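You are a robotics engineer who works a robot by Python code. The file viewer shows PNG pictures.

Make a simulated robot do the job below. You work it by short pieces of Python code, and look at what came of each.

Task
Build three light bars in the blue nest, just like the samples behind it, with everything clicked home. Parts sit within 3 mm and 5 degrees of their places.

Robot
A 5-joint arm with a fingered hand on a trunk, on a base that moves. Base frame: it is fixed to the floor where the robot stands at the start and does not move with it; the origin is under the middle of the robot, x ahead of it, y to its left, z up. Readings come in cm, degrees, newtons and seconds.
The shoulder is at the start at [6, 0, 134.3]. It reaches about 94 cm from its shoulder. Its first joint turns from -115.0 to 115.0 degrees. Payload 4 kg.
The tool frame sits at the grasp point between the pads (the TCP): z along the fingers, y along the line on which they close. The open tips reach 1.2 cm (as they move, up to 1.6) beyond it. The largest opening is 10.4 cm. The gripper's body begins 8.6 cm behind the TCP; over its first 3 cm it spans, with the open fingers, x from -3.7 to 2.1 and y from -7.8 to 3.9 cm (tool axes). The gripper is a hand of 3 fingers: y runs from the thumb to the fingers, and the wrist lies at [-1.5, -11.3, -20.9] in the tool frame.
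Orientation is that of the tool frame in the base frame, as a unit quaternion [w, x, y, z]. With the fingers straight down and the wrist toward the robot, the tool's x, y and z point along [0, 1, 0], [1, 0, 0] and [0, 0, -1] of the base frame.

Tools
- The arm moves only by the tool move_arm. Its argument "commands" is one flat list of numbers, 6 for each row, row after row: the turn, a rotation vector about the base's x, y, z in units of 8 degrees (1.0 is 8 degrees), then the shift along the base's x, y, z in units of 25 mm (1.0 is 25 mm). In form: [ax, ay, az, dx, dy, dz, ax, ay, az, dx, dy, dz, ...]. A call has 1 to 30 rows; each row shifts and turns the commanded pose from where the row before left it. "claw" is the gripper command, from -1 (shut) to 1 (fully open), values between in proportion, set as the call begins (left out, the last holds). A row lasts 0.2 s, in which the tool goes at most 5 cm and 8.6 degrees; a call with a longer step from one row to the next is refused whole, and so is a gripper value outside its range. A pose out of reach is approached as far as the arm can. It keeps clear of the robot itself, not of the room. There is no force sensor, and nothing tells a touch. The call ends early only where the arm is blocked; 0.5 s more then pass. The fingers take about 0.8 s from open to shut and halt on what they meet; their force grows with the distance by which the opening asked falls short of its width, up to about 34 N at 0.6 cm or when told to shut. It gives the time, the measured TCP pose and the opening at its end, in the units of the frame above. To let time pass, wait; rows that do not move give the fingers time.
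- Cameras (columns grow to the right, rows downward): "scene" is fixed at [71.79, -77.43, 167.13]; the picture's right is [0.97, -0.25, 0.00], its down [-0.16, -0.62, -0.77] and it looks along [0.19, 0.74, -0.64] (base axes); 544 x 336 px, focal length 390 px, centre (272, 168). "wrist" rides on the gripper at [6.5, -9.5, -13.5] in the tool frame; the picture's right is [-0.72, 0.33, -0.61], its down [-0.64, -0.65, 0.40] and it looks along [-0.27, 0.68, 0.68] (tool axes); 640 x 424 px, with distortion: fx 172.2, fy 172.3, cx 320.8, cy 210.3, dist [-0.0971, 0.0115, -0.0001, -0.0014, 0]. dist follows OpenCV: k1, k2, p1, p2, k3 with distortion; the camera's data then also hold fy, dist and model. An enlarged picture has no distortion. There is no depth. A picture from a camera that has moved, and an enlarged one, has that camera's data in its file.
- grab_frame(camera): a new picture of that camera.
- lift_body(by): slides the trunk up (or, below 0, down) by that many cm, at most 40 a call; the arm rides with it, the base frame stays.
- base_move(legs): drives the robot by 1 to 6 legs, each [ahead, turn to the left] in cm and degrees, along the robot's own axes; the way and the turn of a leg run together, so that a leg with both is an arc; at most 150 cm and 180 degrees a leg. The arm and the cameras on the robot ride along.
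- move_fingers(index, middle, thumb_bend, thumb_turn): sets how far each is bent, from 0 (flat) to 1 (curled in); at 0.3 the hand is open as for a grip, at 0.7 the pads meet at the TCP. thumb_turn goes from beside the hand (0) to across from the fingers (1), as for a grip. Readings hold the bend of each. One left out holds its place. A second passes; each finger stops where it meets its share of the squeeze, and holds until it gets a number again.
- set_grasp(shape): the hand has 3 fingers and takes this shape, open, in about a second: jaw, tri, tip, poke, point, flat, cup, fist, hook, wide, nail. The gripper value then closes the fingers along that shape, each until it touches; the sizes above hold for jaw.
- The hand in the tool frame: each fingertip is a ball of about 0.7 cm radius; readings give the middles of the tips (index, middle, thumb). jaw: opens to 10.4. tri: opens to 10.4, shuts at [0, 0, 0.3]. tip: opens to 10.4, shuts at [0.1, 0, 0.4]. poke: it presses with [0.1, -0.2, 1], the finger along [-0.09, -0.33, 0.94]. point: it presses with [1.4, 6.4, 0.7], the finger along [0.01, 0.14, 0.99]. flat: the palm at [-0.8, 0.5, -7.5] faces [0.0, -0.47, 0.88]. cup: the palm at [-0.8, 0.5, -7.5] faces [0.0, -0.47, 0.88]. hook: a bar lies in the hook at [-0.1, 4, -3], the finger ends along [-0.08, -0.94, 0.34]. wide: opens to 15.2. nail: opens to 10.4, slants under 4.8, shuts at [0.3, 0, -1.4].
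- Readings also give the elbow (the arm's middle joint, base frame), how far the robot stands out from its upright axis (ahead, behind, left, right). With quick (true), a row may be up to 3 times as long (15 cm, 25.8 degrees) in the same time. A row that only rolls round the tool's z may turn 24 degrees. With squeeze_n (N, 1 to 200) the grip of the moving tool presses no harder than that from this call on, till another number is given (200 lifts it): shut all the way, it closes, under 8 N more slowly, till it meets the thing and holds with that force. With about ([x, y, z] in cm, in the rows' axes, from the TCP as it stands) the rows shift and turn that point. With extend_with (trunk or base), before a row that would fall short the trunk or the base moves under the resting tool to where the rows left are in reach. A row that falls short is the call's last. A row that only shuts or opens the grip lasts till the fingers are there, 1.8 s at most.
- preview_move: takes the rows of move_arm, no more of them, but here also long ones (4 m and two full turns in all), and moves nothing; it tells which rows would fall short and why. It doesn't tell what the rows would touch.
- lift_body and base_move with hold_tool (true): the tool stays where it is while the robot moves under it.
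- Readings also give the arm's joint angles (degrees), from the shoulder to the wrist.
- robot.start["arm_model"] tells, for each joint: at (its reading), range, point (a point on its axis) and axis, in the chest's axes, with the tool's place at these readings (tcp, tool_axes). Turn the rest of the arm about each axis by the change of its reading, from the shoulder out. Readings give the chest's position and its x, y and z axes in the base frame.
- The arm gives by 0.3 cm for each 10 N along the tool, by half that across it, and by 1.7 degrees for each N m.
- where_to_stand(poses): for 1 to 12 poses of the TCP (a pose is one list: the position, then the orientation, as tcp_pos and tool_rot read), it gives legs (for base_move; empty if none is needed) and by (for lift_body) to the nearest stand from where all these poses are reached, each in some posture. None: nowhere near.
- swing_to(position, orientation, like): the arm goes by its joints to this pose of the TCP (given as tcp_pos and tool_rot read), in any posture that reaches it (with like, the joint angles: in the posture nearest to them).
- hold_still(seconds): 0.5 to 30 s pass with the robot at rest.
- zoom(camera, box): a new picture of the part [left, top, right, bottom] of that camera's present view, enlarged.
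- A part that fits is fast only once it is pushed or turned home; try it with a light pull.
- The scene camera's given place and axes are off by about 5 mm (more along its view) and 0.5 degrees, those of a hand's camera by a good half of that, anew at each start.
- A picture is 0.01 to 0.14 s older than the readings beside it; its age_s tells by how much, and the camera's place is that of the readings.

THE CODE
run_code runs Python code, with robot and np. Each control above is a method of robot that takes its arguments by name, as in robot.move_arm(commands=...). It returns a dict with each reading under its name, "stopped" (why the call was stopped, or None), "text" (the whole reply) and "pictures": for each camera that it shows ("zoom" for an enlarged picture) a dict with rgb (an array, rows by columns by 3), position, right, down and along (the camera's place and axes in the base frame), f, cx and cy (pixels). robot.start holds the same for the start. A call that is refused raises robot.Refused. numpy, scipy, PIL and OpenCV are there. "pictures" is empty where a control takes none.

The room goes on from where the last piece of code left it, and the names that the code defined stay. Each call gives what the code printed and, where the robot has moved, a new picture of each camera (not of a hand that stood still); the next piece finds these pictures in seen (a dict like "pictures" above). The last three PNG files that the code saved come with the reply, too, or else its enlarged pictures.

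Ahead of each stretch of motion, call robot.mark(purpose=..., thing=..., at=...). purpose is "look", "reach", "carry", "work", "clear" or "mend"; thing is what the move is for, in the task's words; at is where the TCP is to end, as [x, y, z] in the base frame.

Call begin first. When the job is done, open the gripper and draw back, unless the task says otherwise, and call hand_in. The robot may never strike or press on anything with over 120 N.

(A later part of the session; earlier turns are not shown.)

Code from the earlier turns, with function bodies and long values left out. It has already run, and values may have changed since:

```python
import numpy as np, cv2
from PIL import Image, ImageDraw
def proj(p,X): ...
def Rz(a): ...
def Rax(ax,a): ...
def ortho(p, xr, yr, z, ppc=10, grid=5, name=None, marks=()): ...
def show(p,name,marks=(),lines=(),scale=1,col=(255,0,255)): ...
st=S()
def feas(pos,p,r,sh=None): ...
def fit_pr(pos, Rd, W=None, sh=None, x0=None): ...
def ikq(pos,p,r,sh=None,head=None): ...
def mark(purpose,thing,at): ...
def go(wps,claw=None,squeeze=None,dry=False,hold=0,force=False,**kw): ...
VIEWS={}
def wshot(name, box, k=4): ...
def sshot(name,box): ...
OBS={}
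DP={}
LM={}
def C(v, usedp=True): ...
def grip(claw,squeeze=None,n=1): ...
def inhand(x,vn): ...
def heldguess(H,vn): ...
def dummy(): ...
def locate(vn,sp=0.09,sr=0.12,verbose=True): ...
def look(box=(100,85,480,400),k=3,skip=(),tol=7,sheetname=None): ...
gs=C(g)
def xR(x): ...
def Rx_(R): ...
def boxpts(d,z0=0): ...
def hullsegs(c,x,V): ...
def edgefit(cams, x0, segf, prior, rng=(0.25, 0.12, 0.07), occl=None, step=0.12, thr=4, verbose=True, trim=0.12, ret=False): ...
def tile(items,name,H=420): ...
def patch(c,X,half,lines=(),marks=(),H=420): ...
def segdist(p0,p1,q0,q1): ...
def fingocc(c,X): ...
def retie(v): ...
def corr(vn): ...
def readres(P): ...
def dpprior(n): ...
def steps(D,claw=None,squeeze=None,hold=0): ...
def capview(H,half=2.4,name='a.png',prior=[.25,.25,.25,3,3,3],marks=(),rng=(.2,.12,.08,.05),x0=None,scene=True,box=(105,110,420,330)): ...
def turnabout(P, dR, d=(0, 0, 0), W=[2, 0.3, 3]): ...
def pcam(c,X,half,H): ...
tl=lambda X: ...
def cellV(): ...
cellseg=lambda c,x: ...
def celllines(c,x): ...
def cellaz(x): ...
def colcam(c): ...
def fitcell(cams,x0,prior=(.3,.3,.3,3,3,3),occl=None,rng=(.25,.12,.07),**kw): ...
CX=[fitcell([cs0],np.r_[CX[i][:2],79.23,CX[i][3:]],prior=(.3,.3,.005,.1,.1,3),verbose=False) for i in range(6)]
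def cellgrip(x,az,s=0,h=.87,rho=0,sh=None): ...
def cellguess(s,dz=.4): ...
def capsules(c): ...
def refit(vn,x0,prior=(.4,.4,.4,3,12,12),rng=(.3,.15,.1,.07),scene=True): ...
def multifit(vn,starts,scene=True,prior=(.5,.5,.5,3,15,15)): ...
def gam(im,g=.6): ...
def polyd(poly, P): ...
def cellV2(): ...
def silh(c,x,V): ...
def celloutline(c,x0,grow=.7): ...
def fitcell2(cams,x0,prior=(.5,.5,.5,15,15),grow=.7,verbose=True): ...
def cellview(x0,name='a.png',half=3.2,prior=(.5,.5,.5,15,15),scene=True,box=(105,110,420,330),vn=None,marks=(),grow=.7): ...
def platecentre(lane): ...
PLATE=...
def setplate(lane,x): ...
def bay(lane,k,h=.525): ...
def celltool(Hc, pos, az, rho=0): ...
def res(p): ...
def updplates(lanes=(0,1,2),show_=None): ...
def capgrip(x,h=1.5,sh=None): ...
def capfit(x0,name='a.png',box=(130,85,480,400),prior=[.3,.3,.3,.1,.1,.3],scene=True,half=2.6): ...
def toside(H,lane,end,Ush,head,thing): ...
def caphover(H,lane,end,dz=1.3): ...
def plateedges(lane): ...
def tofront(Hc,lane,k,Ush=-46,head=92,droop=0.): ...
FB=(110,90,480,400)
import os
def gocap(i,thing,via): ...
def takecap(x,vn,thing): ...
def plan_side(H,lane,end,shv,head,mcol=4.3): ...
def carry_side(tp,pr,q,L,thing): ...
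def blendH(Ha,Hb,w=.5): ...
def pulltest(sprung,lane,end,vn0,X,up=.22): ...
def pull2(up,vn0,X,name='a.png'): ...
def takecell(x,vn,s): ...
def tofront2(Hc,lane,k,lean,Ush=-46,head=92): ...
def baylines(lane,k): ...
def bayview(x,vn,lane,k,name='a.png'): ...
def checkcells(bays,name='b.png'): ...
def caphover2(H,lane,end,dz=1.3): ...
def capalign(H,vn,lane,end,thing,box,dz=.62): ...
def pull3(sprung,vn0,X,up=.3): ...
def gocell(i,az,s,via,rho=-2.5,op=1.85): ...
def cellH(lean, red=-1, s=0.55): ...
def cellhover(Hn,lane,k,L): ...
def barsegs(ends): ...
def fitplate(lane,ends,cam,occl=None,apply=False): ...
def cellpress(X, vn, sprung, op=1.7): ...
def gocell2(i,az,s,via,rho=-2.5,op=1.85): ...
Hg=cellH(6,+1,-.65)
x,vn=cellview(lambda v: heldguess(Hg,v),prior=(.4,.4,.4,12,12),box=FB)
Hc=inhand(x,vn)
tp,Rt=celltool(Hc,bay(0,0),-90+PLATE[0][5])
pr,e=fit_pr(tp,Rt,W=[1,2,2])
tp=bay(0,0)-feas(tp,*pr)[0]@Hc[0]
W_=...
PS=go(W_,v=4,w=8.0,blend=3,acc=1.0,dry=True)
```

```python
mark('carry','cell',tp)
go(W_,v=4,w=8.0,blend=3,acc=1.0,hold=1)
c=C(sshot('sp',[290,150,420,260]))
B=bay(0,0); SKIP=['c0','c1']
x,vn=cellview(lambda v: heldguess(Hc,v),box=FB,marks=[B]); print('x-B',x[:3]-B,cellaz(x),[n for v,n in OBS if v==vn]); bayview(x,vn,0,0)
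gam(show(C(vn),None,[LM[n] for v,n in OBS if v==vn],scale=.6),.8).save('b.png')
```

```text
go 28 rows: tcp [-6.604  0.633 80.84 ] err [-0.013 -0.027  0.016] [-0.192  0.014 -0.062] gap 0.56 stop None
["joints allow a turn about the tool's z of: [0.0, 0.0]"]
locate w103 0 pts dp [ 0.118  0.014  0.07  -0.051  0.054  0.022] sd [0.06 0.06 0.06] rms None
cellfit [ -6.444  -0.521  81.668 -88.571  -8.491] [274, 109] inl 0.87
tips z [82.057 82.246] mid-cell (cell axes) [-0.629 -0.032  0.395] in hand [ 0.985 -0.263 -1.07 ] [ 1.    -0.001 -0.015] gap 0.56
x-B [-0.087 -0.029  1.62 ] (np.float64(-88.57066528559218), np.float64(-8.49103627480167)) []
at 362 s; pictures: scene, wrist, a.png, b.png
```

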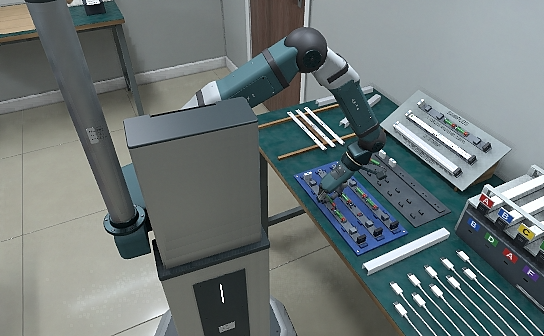

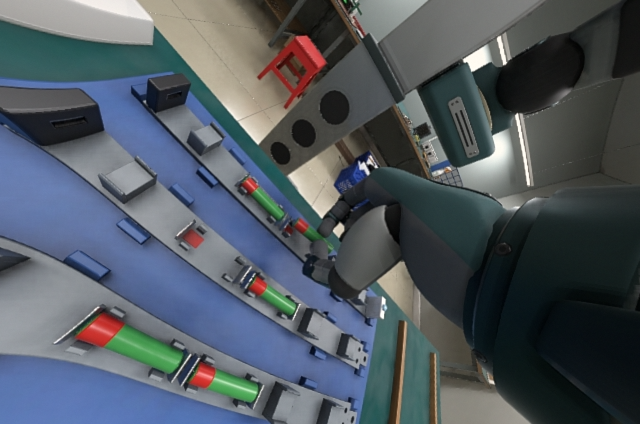

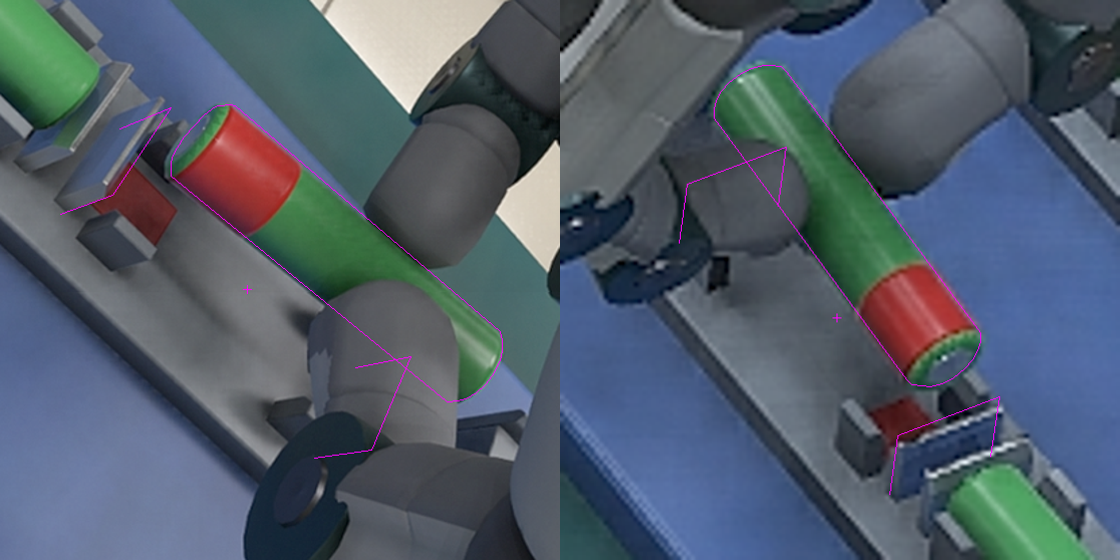

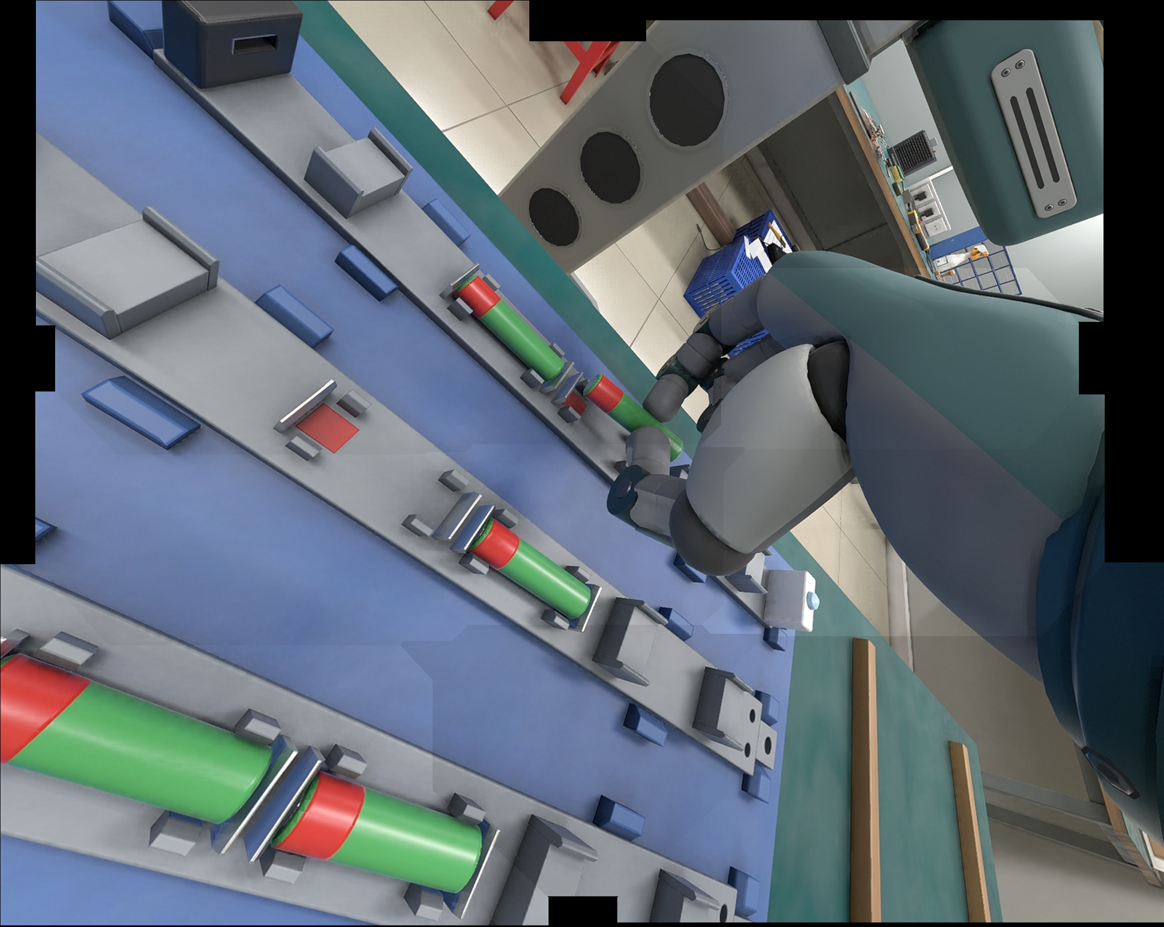

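```python
def nestsegs(c,lanes=(0,1),caps=((0,'R'),),cells=((0,1),(1,0)),vr=(-14,12)):
    out=[]
    for l in lanes:
        P=PLATE[l]; R=xR(P); s=1 if c['position'][0]<P[0] else -1   # far top edge stands against the nest
        out.append((P[:3]+R@[s*1.28,vr[0],0],P[:3]+R@[s*1.28,vr[1],0]))
    for l,e in caps:
        P=PLATE[l]; V=P[:3]+(boxpts([2.5,.93,2.25])+[0,{'R':-14.89,'L':14.89}[e],0])@xR(P).T; out+=hullsegs(c,np.zeros(6),V)
    for l,k in cells:
        x0=np.r_[bay(l,k),Rx_(Rz(-90+PLATE[l][5]))]; out+=[(x0[:3]+xR(x0)@a,x0[:3]+xR(x0)@b) for a,b in cellseg(c,x0) if np.linalg.norm(a-b)>2]
    return out
def handocc(c,X):
    if fingocc(c,X): return True
    p=c['tR'].T@(X-c['tp']); o=c['tR'].T@(c['position']-c['tp'])
    return segdist(o,p,np.array([0,-3.3,-5.]),np.array([0,-3,-9.]))<2.3 or segdist(o,p,np.array([0,2.5,-5.]),np.array([0,0,-11.]))<2.8
def relocate(vn,show_=None,**kw):
    c=C(vn); S=nestsegs(c,**kw); pose=VIEWS[vn].get('pose',vn); d0=DP[pose].copy(); o=c['tp']
    x,ob=edgefit([c],np.r_[o,0,0,0],lambda c_,x_:[(a-o,b-o) for a,b in S],[.15,.15,.15,.12,.12,.12],rng=(.2,.1,.06),occl=handocc,thr=3,step=.2,ret=True,verbose=False)
    DP[pose]=d0+np.r_[o-x[:3],-x[3:]]; print('relocate',DP[pose]-d0,len(ob[0][1]))
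    if show_:
        im=show(C(vn),None,(),[list(s) for s in S]); d=ImageDraw.Draw(im)
        for u in ob[0][3]: d.ellipse([u[0]-2,u[1]-2,u[0]+2,u[1]+2],fill=(255,255,0))
        im.resize((int(im.width*.7),int(im.height*.7))).save(show_)
cs=C('sp')
xp=fitplate(0,'R',cs)
relocate(vn,'b.png')
x,_=cellview(x,vn=vn,marks=[B]); Hc=inhand(x,vn); print('x-B',x[:3]-B,cellaz(x)); bayview(x,vn,0,0)
```

```text
0 [-0.036  0.054  0.     0.    -0.    -0.055]
relocate [-0.011 -0.091 -0.113  0.122  0.965  0.015] 294
cellfit [ -6.405  -0.643  81.588 -88.603  -8.512] [274, 109] inl 0.81
tips z [81.956 82.11 ] mid-cell (cell axes) [-0.651 -0.058  0.352] in hand [ 1.007 -0.296 -1.115] [ 1.    -0.002 -0.017] gap 0.56
x-B [-0.048 -0.151  1.54 ] (np.float64(-88.6029274342188), np.float64(-8.51167966464811))
at 362 s; pictures: b.png, a.png
```

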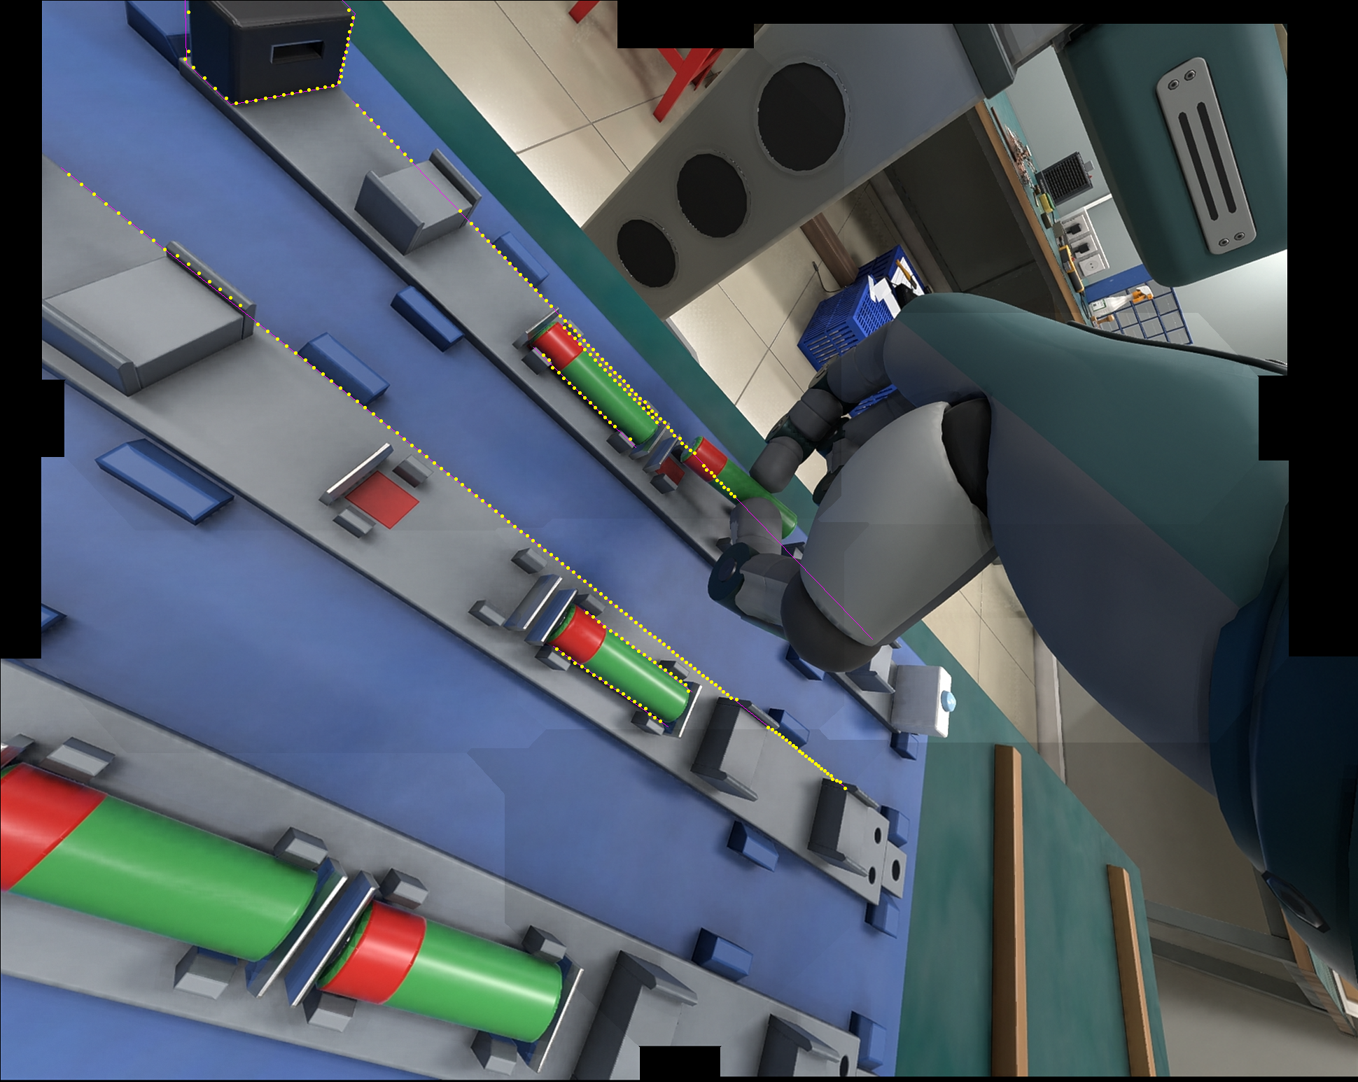

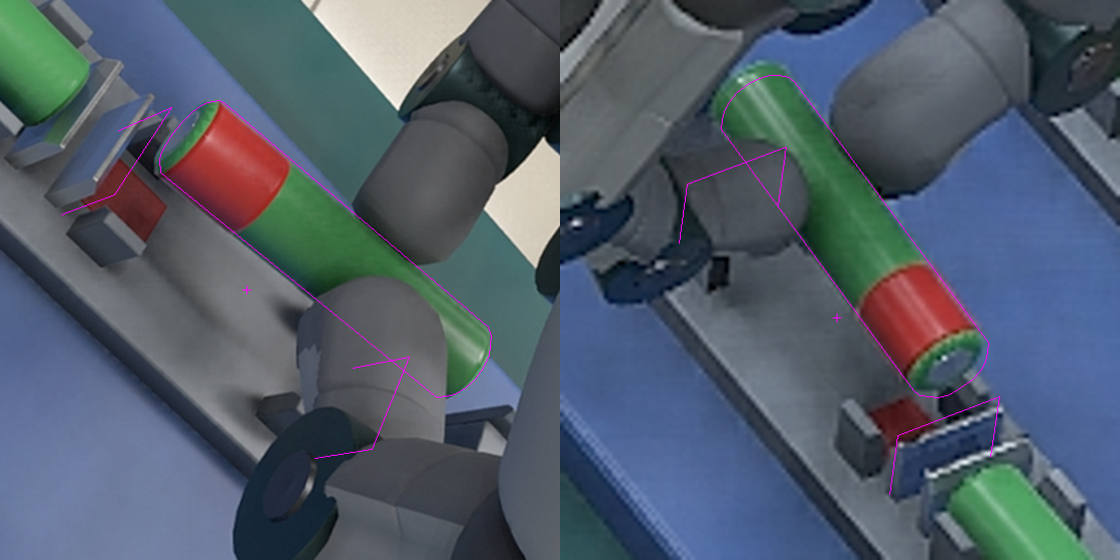

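```python
DP.pop(vn,None); locate(vn)
def redquad(c,P,k,ppc=60):
    X=P[:3]+xR(P)@[0,(.82,-4.58)[k]-1.7,0]; xr=(X[0]-1,X[0]+1); yr=(X[1]-1.2,X[1]+1.2)
    im=np.array(ortho(c,xr,yr,P[2]+.005,ppc=ppc,grid=0)); a=im.astype(int); m=((a[...,0]-np.maximum(a[...,1],a[...,2]))>28).astype(np.uint8)
    n,lab,s,cen=cv2.connectedComponentsWithStats(m)
    if n<2: return None,Image.fromarray(im)
    i=1+np.argmax(s[1:,4]); ij=np.argwhere(lab==i); Q=np.c_[xr[1]-ij[:,0]/ppc,yr[1]-ij[:,1]/ppc,0*ij[:,0]+P[2]]; Q=(Q-P[:3])@xR(P); Q[:,1]-=(.82,-4.58)[k]
    return np.r_[np.percentile(Q[:,0],[1,99]),np.percentile(Q[:,1],[1,99])],Image.fromarray(im)
ims=[]
for nm,c,l,k in(('scene',C('sp'),1,1),('scene',C('sp'),0,0),('w65',C('w65'),0,0),('w65',C('w65'),0,1),('now',C(vn),1,1),('now',C(vn+'h'),0,0)):
    q,im=redquad(c,PLATE[l],k); print(nm,l,k,q); ims.append(im)
tile(ims,'a.png',240)
```

```text
locate w103 0 pts dp [ 0.118  0.014  0.07  -0.051  0.054  0.022] sd [0.06 0.06 0.06] rms None
scene 1 1 [-0.317  0.402 -1.815 -1.101]
scene 0 0 [-0.165  0.352 -1.601 -1.116]
w65 0 0 [-0.364  0.434 -2.132 -1.034]
w65 0 1 [-0.365  0.45  -2.149 -1.018]
now 1 1 [-0.45   0.334 -2.215 -1.134]
now 0 0 [-0.45   0.298 -1.985 -1.116]
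at 362 s; pictures: a.png
```

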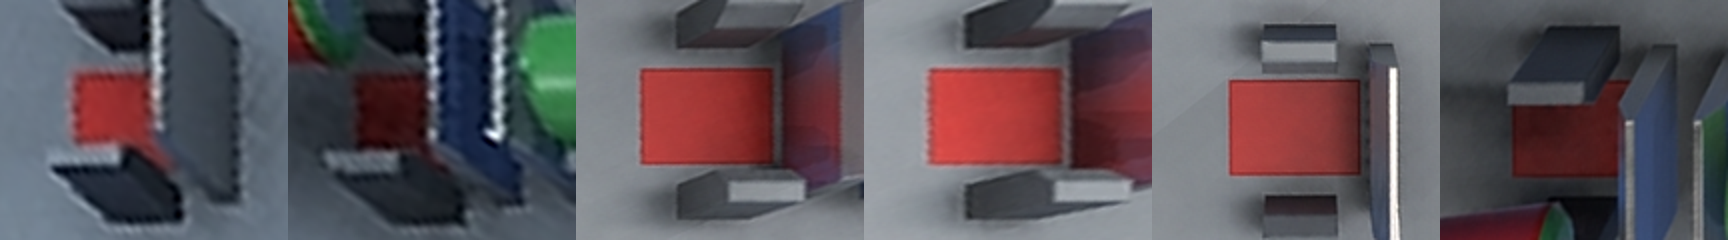

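```python
def redloc(vn,items):
    # shift the camera so that the red marks fall in place; items: (lane,bay,use both long sides)
    pose=VIEWS[vn].get('pose',vn); D=[]
    for l,k,both in items:
        q,im=redquad(C(vn),PLATE[l],k)
        if q is None: continue
        du=-(q[0]+q[1])/2 if both==1 else (-.39-q[0] if both==0 else .39-q[1]); D.append([du,-1.115-q[3]])
    D=np.array(D); print('redloc',D.round(3).tolist()); DP[pose][:2]+=D.mean(0)
redloc(vn,[(1,1,1),(0,0,0)])
x,_=cellview(x,vn=vn,marks=[B]); Hc=inhand(x,vn); print('x-B',x[:3]-B,cellaz(x))
mark('work','cell',st.p+[0,0,-2])
d=B-x[:3]+[0,-.02,0]
steps([(d[0]*.5,d[1]*.5,-.2),(d[0]*.3,d[1]*.4,-.15)],hold=1)
x,vn=cellview(lambda v: heldguess(Hc,v),box=FB,marks=[B]); redloc(vn,[(1,1,1),(0,0,0)]); x,_=cellview(x,vn=vn); Hc=inhand(x,vn); print('x-B',x[:3]-B,cellaz(x)); bayview(x,vn,0,0)
```

```text
redloc [[0.058, 0.019], [0.06, 0.017]]
cellfit [ -6.418  -0.478  81.629 -88.56   -8.569] [274, 109] inl 0.87
tips z [82.057 82.246] mid-cell (cell axes) [-0.61   0.     0.436] in hand [ 0.966 -0.23  -1.027] [ 1.    -0.001 -0.014] gap 0.56
x-B [-0.061  0.013  1.581] (np.float64(-88.56013509732556), np.float64(-8.569135820034647))
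steps: tcp [-6.602  0.694 80.38 ] moved [ 0.002  0.061 -0.46 ] asked [ 0.049 -0.03  -0.35 ] gap 0.56 None t 362.5
locate w104 0 pts dp [ 0.083  0.085 -0.01  -0.025  0.     0.051] sd [0.06 0.06 0.06] rms None
cellfit [ -6.394  -0.526  81.312 -88.532  -8.455] [253, 91] inl 0.75
tips z [81.678 81.865] mid-cell (cell axes) [-0.621 -0.044  0.372] in hand [ 0.977 -0.276 -1.093] [ 1.    -0.002 -0.015] gap 0.56
redloc [[0.049, 0.035], [0.59, -0.619]]
cellfit [ -6.267  -0.669  81.084 -88.629  -9.055] [252, 91] inl 0.76
tips z [81.678 81.865] mid-cell (cell axes) [-0.509  0.145  0.615] in hand [ 0.862 -0.084 -0.844] [ 1.    -0.    -0.005] gap 0.56
x-B [ 0.09  -0.177  1.036] (np.float64(-88.62935999193965), np.float64(-9.05471715631315))
at 362 s; pictures: scene, wrist, a.png
```

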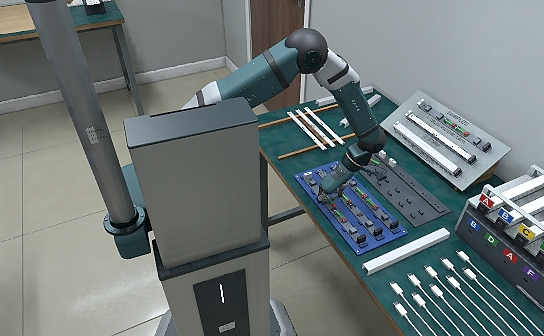

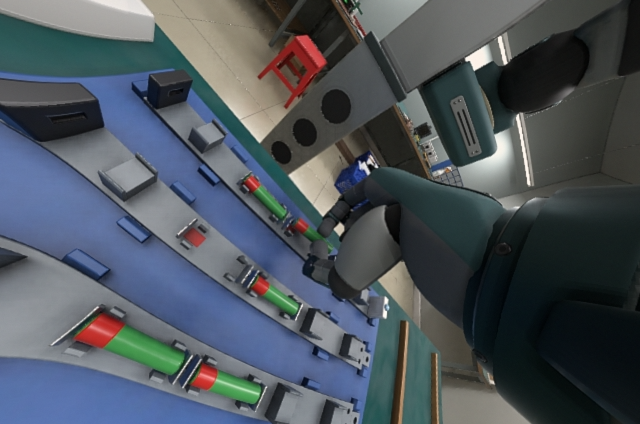

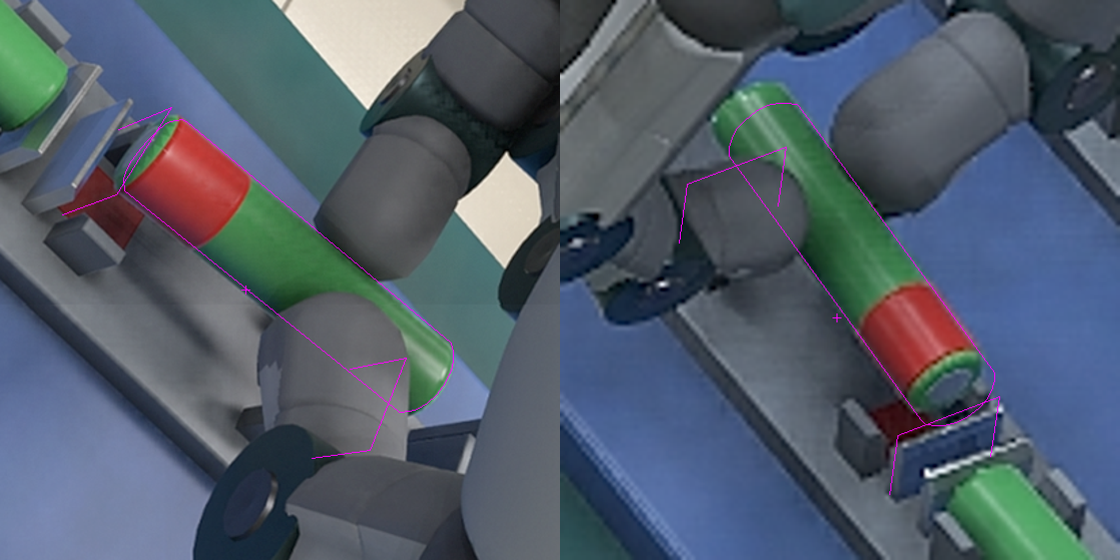

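```python
DP.pop(vn,None); locate(vn); redloc(vn,[(1,1,1)])
Hc=(np.array([.97,-.24,-1.04]),Hc[1])
x,_=cellview(heldguess(Hc,vn),vn=vn); Hc=inhand(x,vn); print('x-B',x[:3]-B,cellaz(x)); bayview(x,vn,0,0)
```

```text
locate w104 0 pts dp [ 0.083  0.085 -0.01  -0.025  0.     0.051] sd [0.06 0.06 0.06] rms None
redloc [[0.049, 0.035]]
cellfit [ -6.371  -0.479  81.279 -88.489  -8.422] [253, 91] inl 0.82
tips z [81.678 81.865] mid-cell (cell axes) [-0.613 -0.017  0.407] in hand [ 0.97  -0.249 -1.057] [ 1.    -0.003 -0.016] gap 0.56
x-B [-0.014  0.013  1.23 ] (np.float64(-88.48886754339125), np.float64(-8.421708437310588))
at 362 s; pictures: a.png
```

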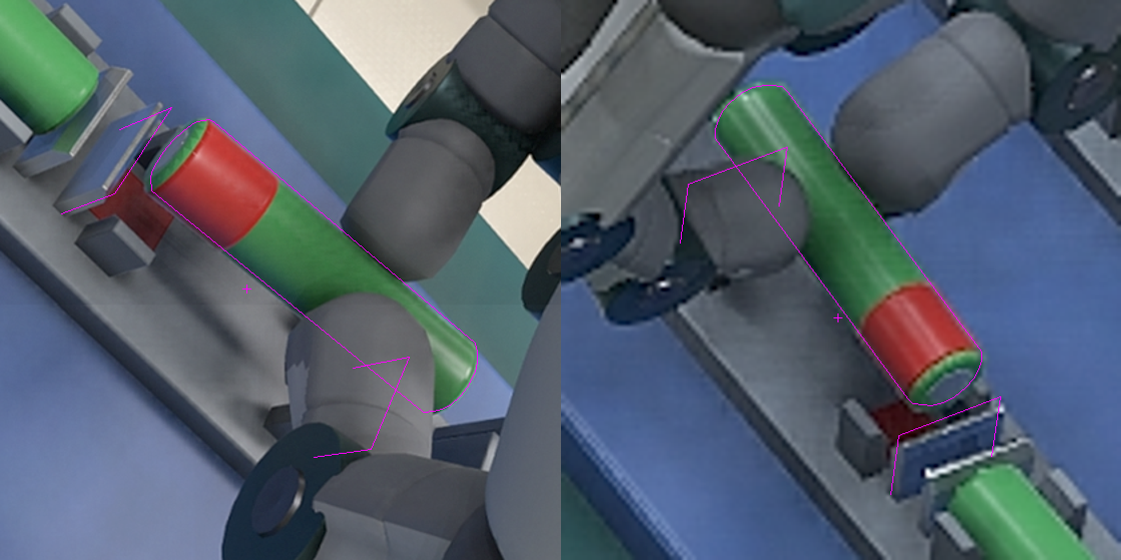

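```python
zc=st.p[2]
steps([(0,-.03,-.3),(0,0,-.3),(0,0,-.25),(0,0,-.2)],hold=1)
def cellview_r(x0,items,lane,k):
    vn=look(FB,k=4,skip=SKIP,tol=10); wshot(vn+'h',[255,185,361,295],6)['pose']=vn
    u,v=proj(gs,st.p); sshot('s'+vn,[int(u)-44,int(v)-22,int(u)+44,int(v)+32])
    if items: redloc(vn,items)
    x,_=cellview(x0(vn) if callable(x0) else x0,vn=vn); print('x-B',x[:3]-bay(lane,k),cellaz(x)); bayview(x,vn,lane,k); return x,vn
x,vn=cellview_r(np.r_[B+[0,0,.4],Rx_(Rz(-89)@Rax([0,1,0],4))],[(1,1,1)],0,0)
```

```text
steps: tcp [-6.661  0.654 79.43 ] moved [-0.059 -0.039 -0.95 ] asked [ 0.   -0.03 -1.05] gap 0.54 None t 363.5
locate w105 2 pts dp [ 0.092  0.057 -0.018 -0.106  0.032  0.048] sd [0.022 0.053 0.034] rms 0.12
redloc [[0.033, -0.014]]
cellfit [ -6.374  -0.474  80.463 -88.138  -2.9  ] [248, 107] inl 0.86
tips z [80.762 81.07 ] mid-cell (cell axes) [-0.562 -0.018  0.425] in hand [ 0.921 -0.224 -1.151] [ 0.993 -0.011 -0.114] gap 0.54
x-B [-0.017  0.018  0.415] (np.float64(-88.13770085912442), np.float64(-2.8995501838253537))
at 364 s; pictures: scene, wrist, a.png
```

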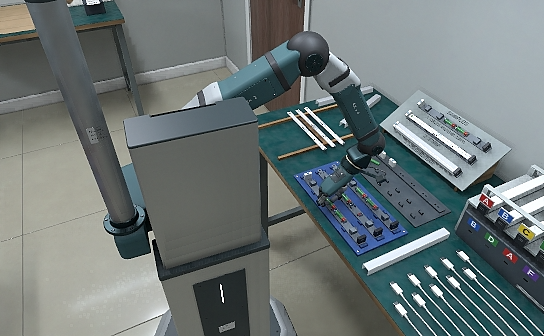

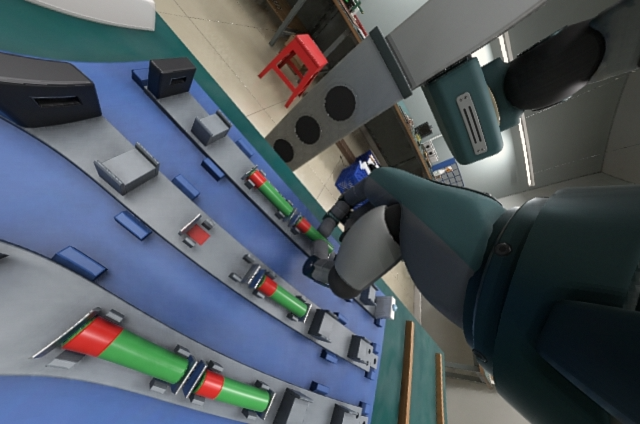

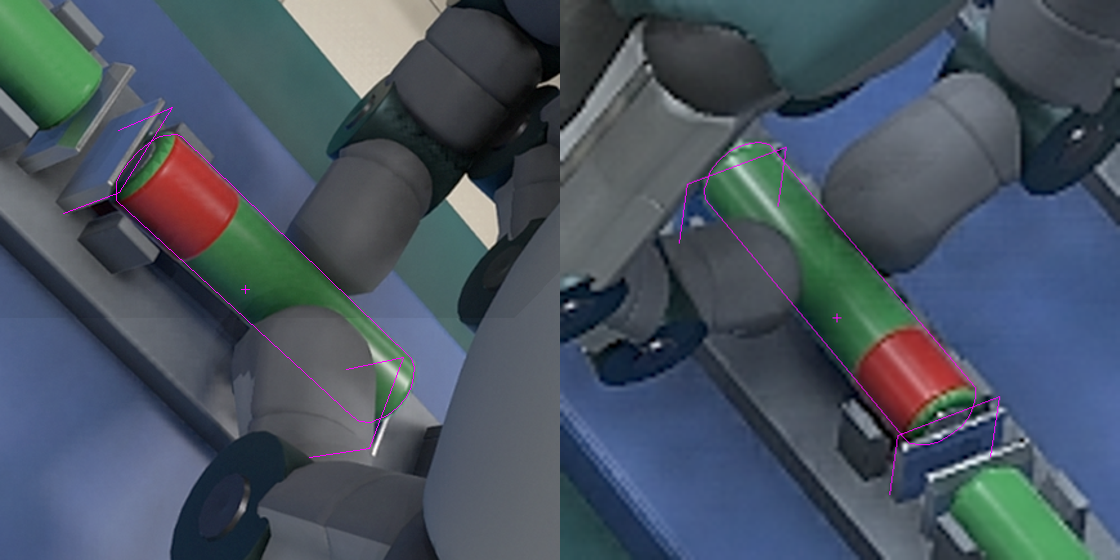

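```python
steps([(0,0,0)]+[(0,0,-.25)]*4,claw=-1,squeeze=25,hold=2)
sp=st.p[2]-(zc-2.05); print('sprung',sp)
x,vn=cellview_r(np.r_[B+[0,0,.1],x[3:]],[(1,1,1)],0,0); os.replace('a.png','b.png')
assert abs(x[2]-B[2])<.35 and np.hypot(*(x[:2]-B[:2]))<.25
sp=cellpress(B+[.0,0,0],vn,max(sp,.2))
x2,vn=cellview_r(np.r_[B,Rx_(Rz(-89.7))],[(1,1,1)],0,0); Image.open('b.png').save('b.png')
```

```text
steps: tcp [-6.647  0.621 78.92 ] moved [ 0.014 -0.033 -0.51 ] asked [ 0.  0. -1.] gap 0.44 None t 365.0
sprung 0.5900000000000034
locate w106 2 pts dp [0.158 0.088 0.026 0.021 0.041 0.016] sd [0.023 0.056 0.035] rms 0.26
redloc [[0.016, 0.069]]
cellfit [ -6.369  -0.372  80.128 -88.617   0.344] [296, 107] inl 0.80
tips z [80.27  80.578] mid-cell (cell axes) [-0.509  0.     0.299] in hand [ 0.867 -0.202 -1.301] [ 0.986 -0.003 -0.168] gap 0.44
x-B [-0.011  0.12   0.08 ] (np.float64(-88.61652508882622), np.float64(0.34405845450232225))
steps: tcp [-6.69   0.609 79.08 ] moved [-0.043 -0.012  0.16 ] asked [0.   0.   0.59] gap 1.84 None t 366.3
steps: tcp [-6.368 -0.128 80.82 ] moved [ 0.322 -0.737  1.74 ] asked [ 0.151 -0.653  1.857] gap 1.77 None t 367.5
steps: tcp [-6.364 -0.108 80.81 ] moved [ 0.004  0.02  -0.01 ] asked [0 0 0] gap 0.0 None t 368.8
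steps: tcp [-6.537  0.048 79.76 ] moved [-0.173  0.157 -1.05 ] asked [-0.079  0.039 -2.   ] gap 0.0 None t 370.3
sprung 0.9834086304720415
locate w107 2 pts dp [ 0.078  0.137  0.075  0.014  0.02  -0.031] sd [0.023 0.053 0.035] rms 0.18
redloc [[0.05, 0.019]]
cellfit [ -6.356  -0.182  80.067 -87.916   0.736] [165, 74] inl 0.57
tips z [81.125 81.262] mid-cell (cell axes) [ 0.388 -0.029  1.121] in hand [ 0.106 -0.148 -0.343] [ 0.984 -0.034 -0.172] gap 0.0
x-B [0.001 0.31  0.019] (np.float64(-87.9161772468632), np.float64(0.7356694792185704))
at 370 s; pictures: scene, wrist, a.png, b.png
```

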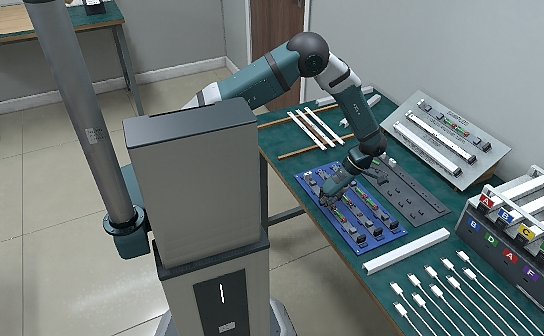

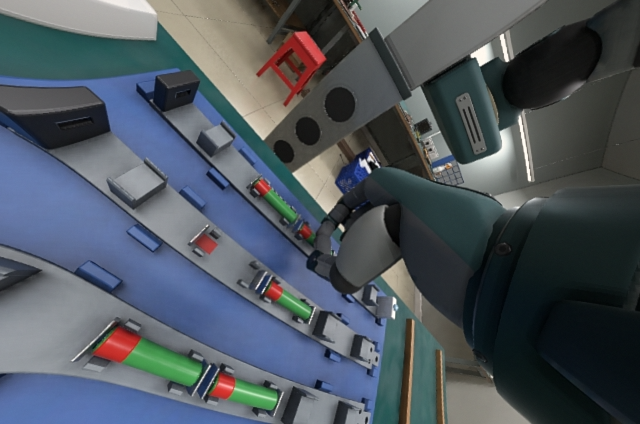

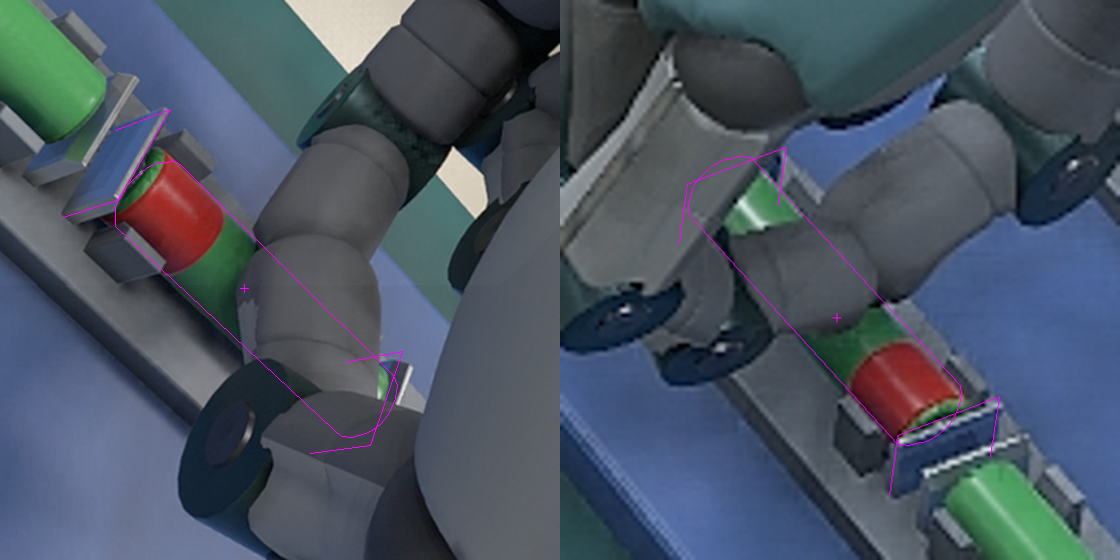

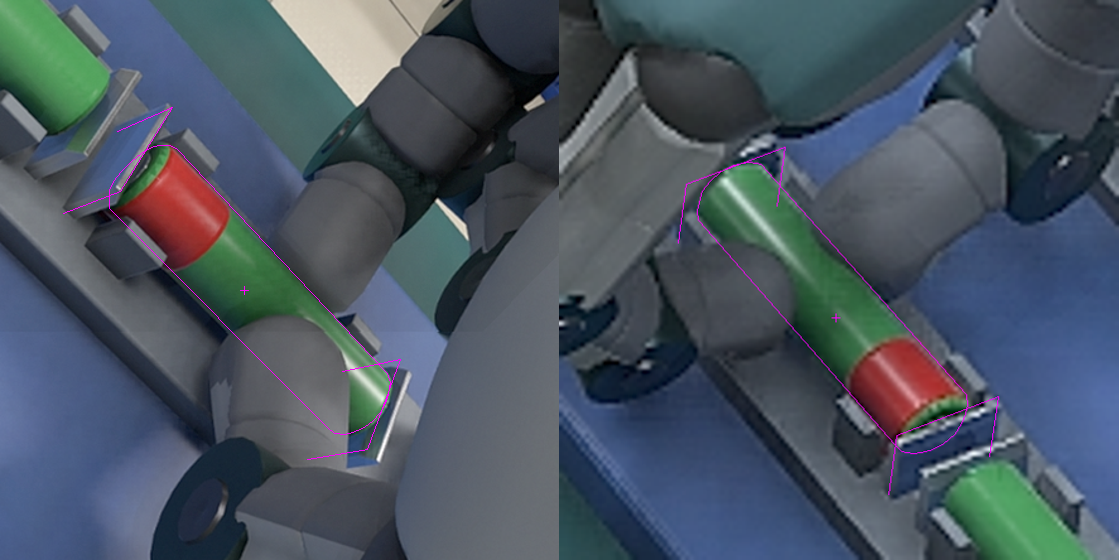

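```python
c=C('s0')
ortho(c,(3,20),(20,57),79.4,ppc=36,grid=2,name='a.png',marks=[LM['g0'],LM['g1'],LM['g2']])
print([LM[k] for k in('g0','g1','g2')])
# views that hold the strips / the sample
for vn_,v in VIEWS.items():
    if v['cam']!='wrist' or vn_.endswith('h'): continue
    cc=C(vn_); X=np.array([7.4,38.5,79.4]); d=(X-cc['position'])@cc['along']; uv=proj(cc,X)
    if d>3 and 0<uv[0]<cc['rgb'].shape[1] and 0<uv[1]<cc['rgb'].shape[0] and np.linalg.norm(X-cc['position'])<40: print(vn_,cc['position'].round(1),round(cc['f']/d,1),uv.round(0),cc['rgb'].shape)
```

```text
[array([ 7.338, 52.072, 79.405]), array([11.336, 52.092, 79.411]), array([15.351, 52.125, 79.405])]
w1 [-14.1  51.1 110.3] 18.8 [857. 541.] (1356, 1843, 3)
w1u [-14.1  51.1 110.3] 28.1 [278.  63.] (476, 719, 3)
w1a [-14.1  51.1 110.3] 28.1 [1106.   32.] (1127, 1417, 3)
w2 [-16.9  47.8  96.7] 22.3 [1086.  417.] (1436, 1950, 3)
w3 [-17.2  47.8  93.2] 24.1 [871. 248.] (1008, 1181, 3)
w7 [-12.   45.4  97.1] 19.0 [738. 333.] (987, 1338, 3)
w11 [-6.5 42.8 97. ] 23.0 [765. 369.] (1122, 1495, 3)
w21 [-6.9 45.9 93.3] 24.3 [793. 439.] (1222, 1406, 3)
w22 [-4.5 45.8 95.7] 24.4 [733. 500.] (1222, 1406, 3)
at 370 s; pictures: a.png
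```

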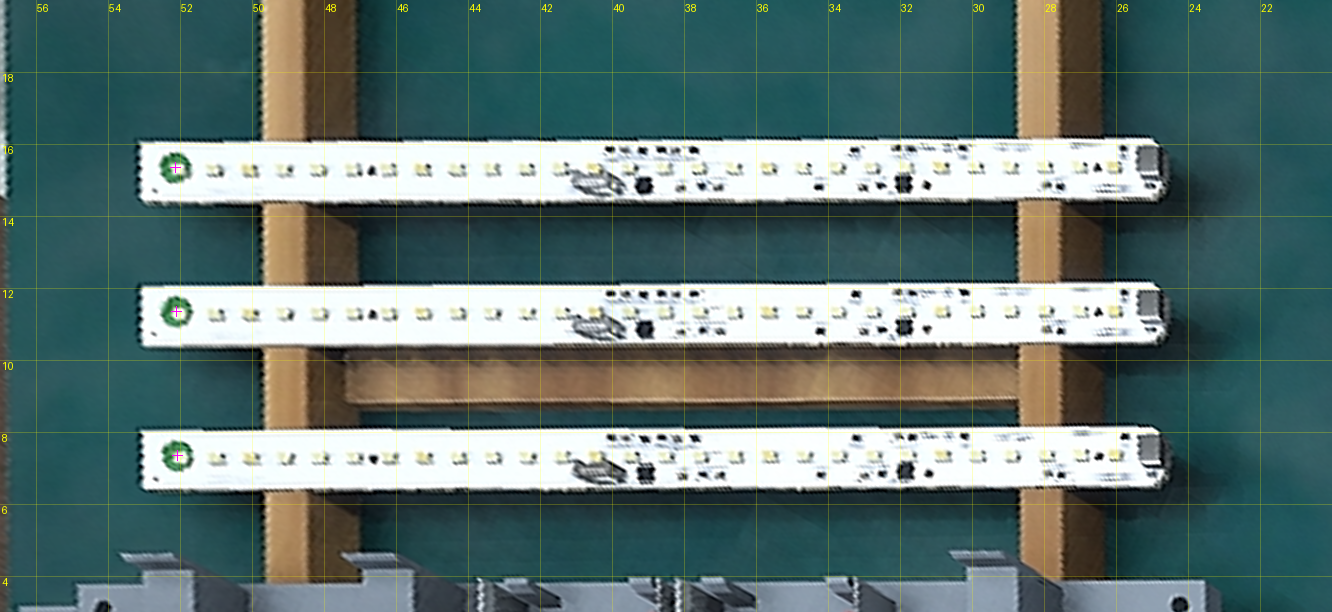

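```python
c=C('w22'); gam(show(c,None),.9).save('a.png')
ortho(c,(3,20),(20,57),79.4,ppc=36,grid=2,name='b.png',marks=[LM['g0'],LM['g1'],LM['g2']])
c=C('w84'); print(c['rgb'].shape); gam(show(c,None),.9).save('c.png')
```

```text
(1164, 1374, 3)
at 370 s; pictures: a.png, b.png, c.png
```

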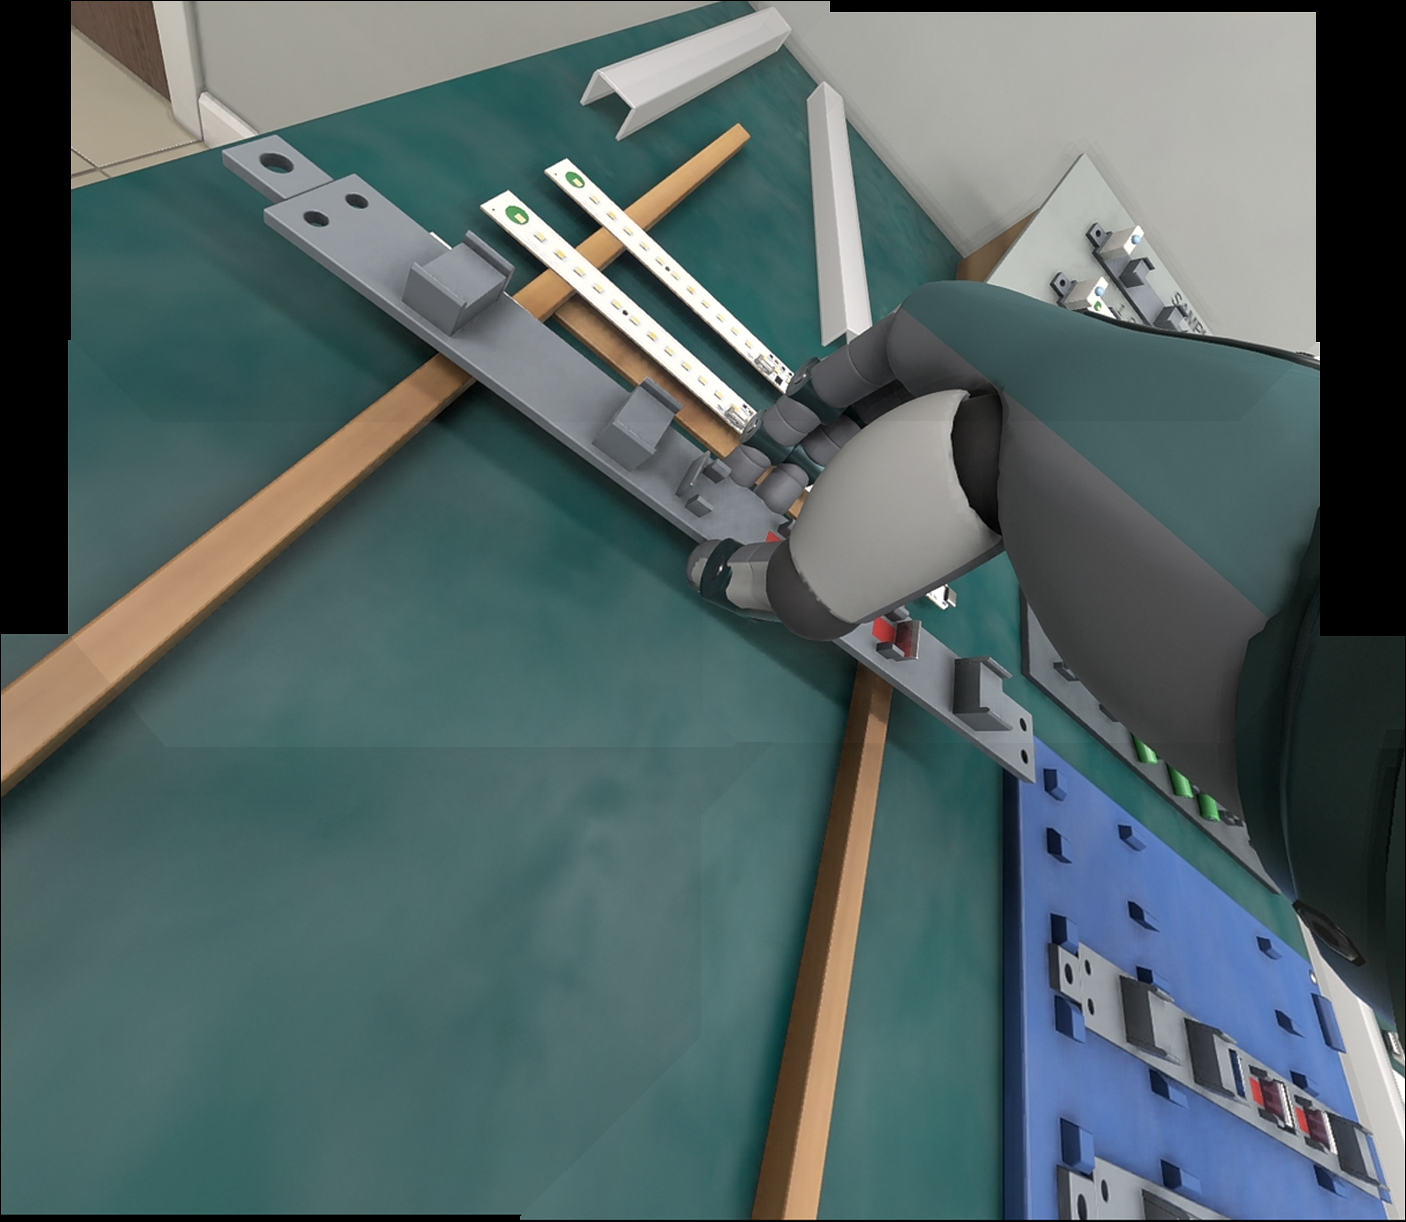

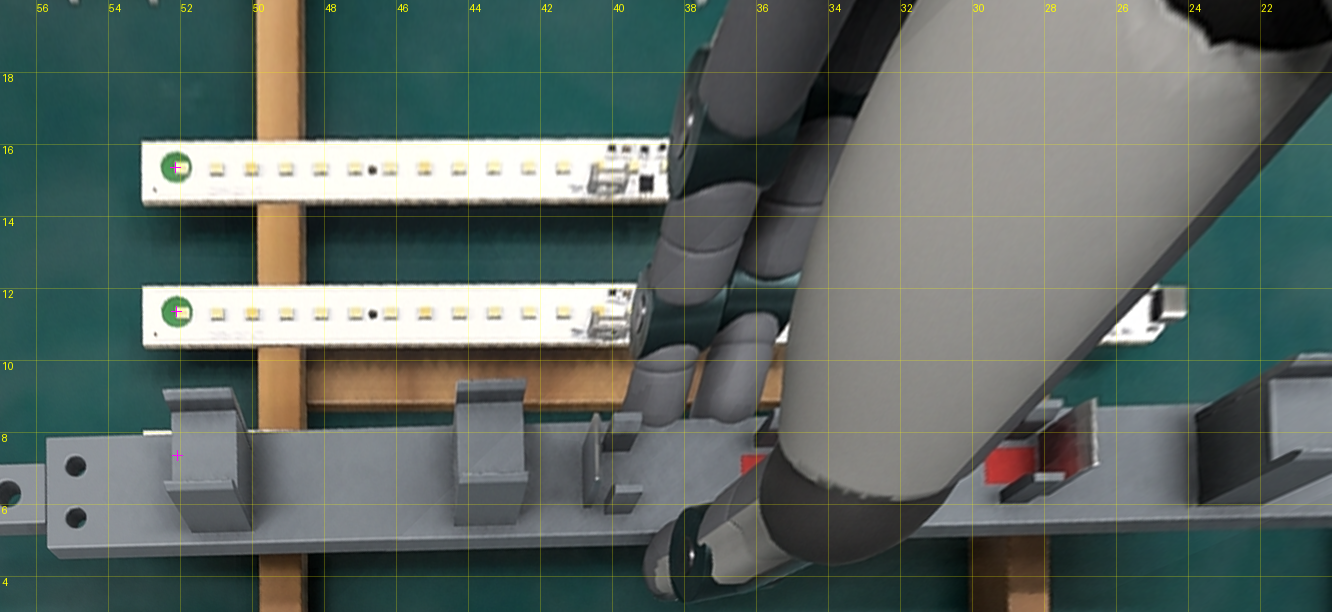

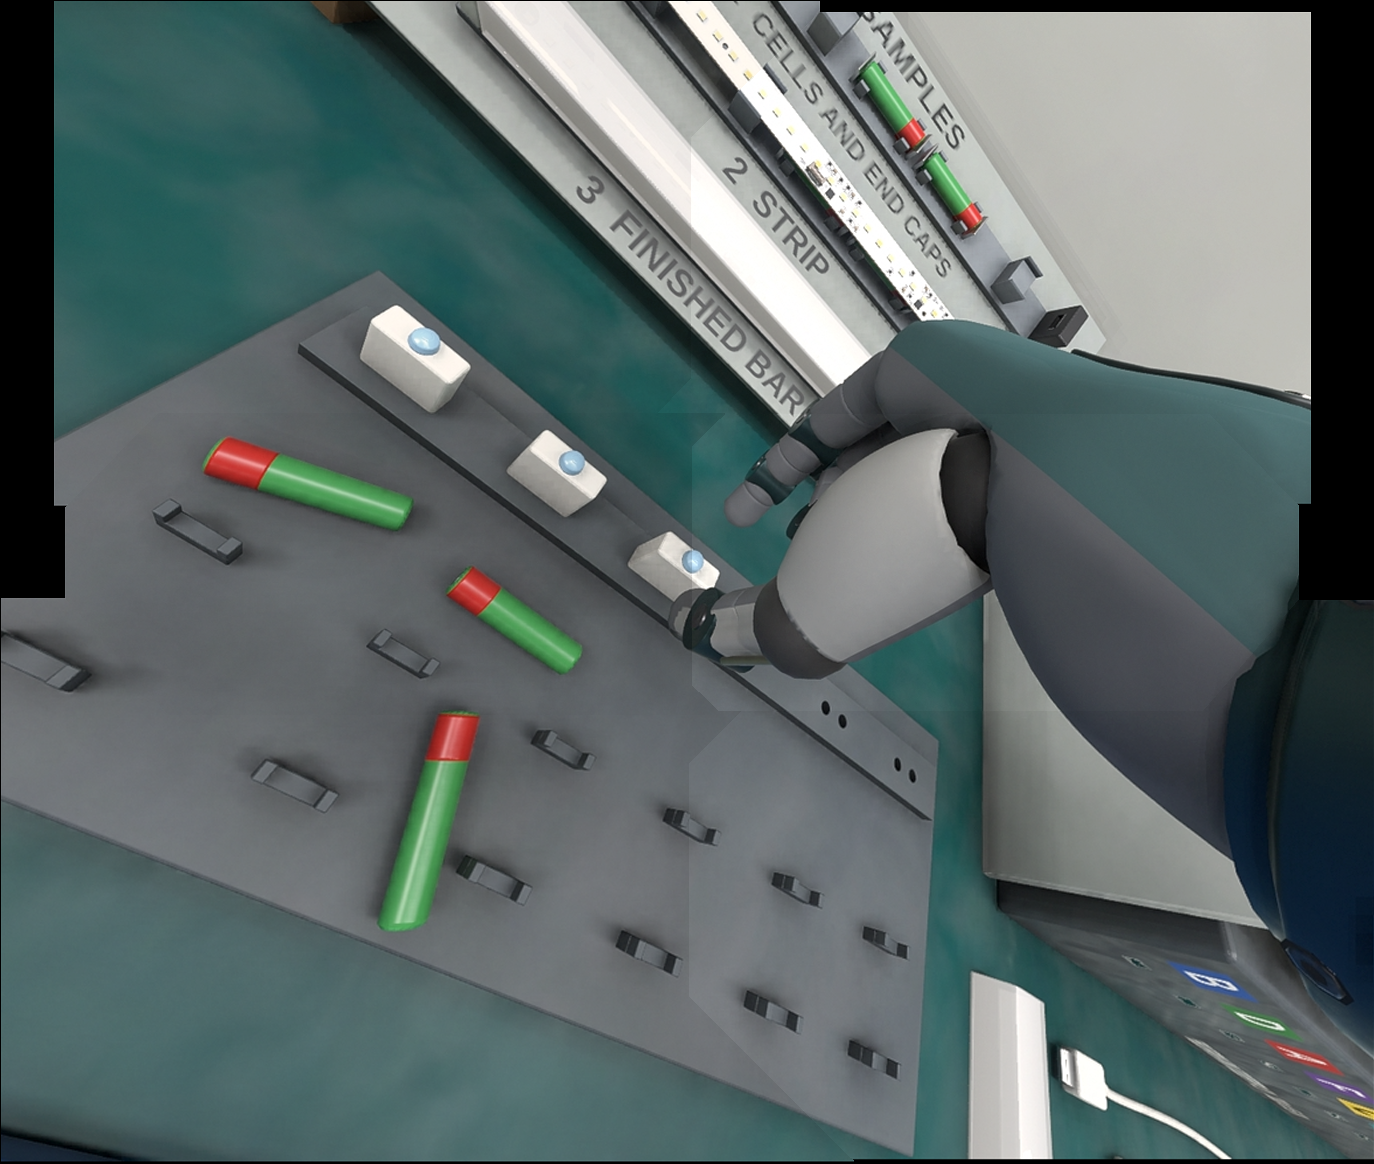

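```python
ims=[];ims2=[]
for n in('s0','w1','w2','w22'):
    c=C(n); print(n,c['position'].round(1))
    ims.append(ortho(c,(9.8,12.8),(23.3,27.3),79.4,ppc=90,grid=.5)); ims2.append(ortho(c,(9.8,12.8),(50,54),79.4,ppc=90,grid=.5))
tile(ims,'a.png',330); tile(ims2,'b.png',330)
# the sample's strip ends
ims=[]
for n in('w84','w100','w69','w102'):
    print(n,C(n)['rgb'].shape)
c=C('w100'); gam(show(c,None),.9).crop((300,0,1700,900)).save('c.png')
```

```text
s0 [-59.6 -68.4 166.5]
w1 [-14.1  51.1 110.3]
w2 [-16.9  47.8  96.7]
w22 [-4.5 45.8 95.7]
w84 (1164, 1374, 3)
w100 (1546, 1940, 3)
w69 (1164, 1374, 3)
w102 (1546, 1940, 3)
at 370 s; pictures: a.png, b.png, c.png
```

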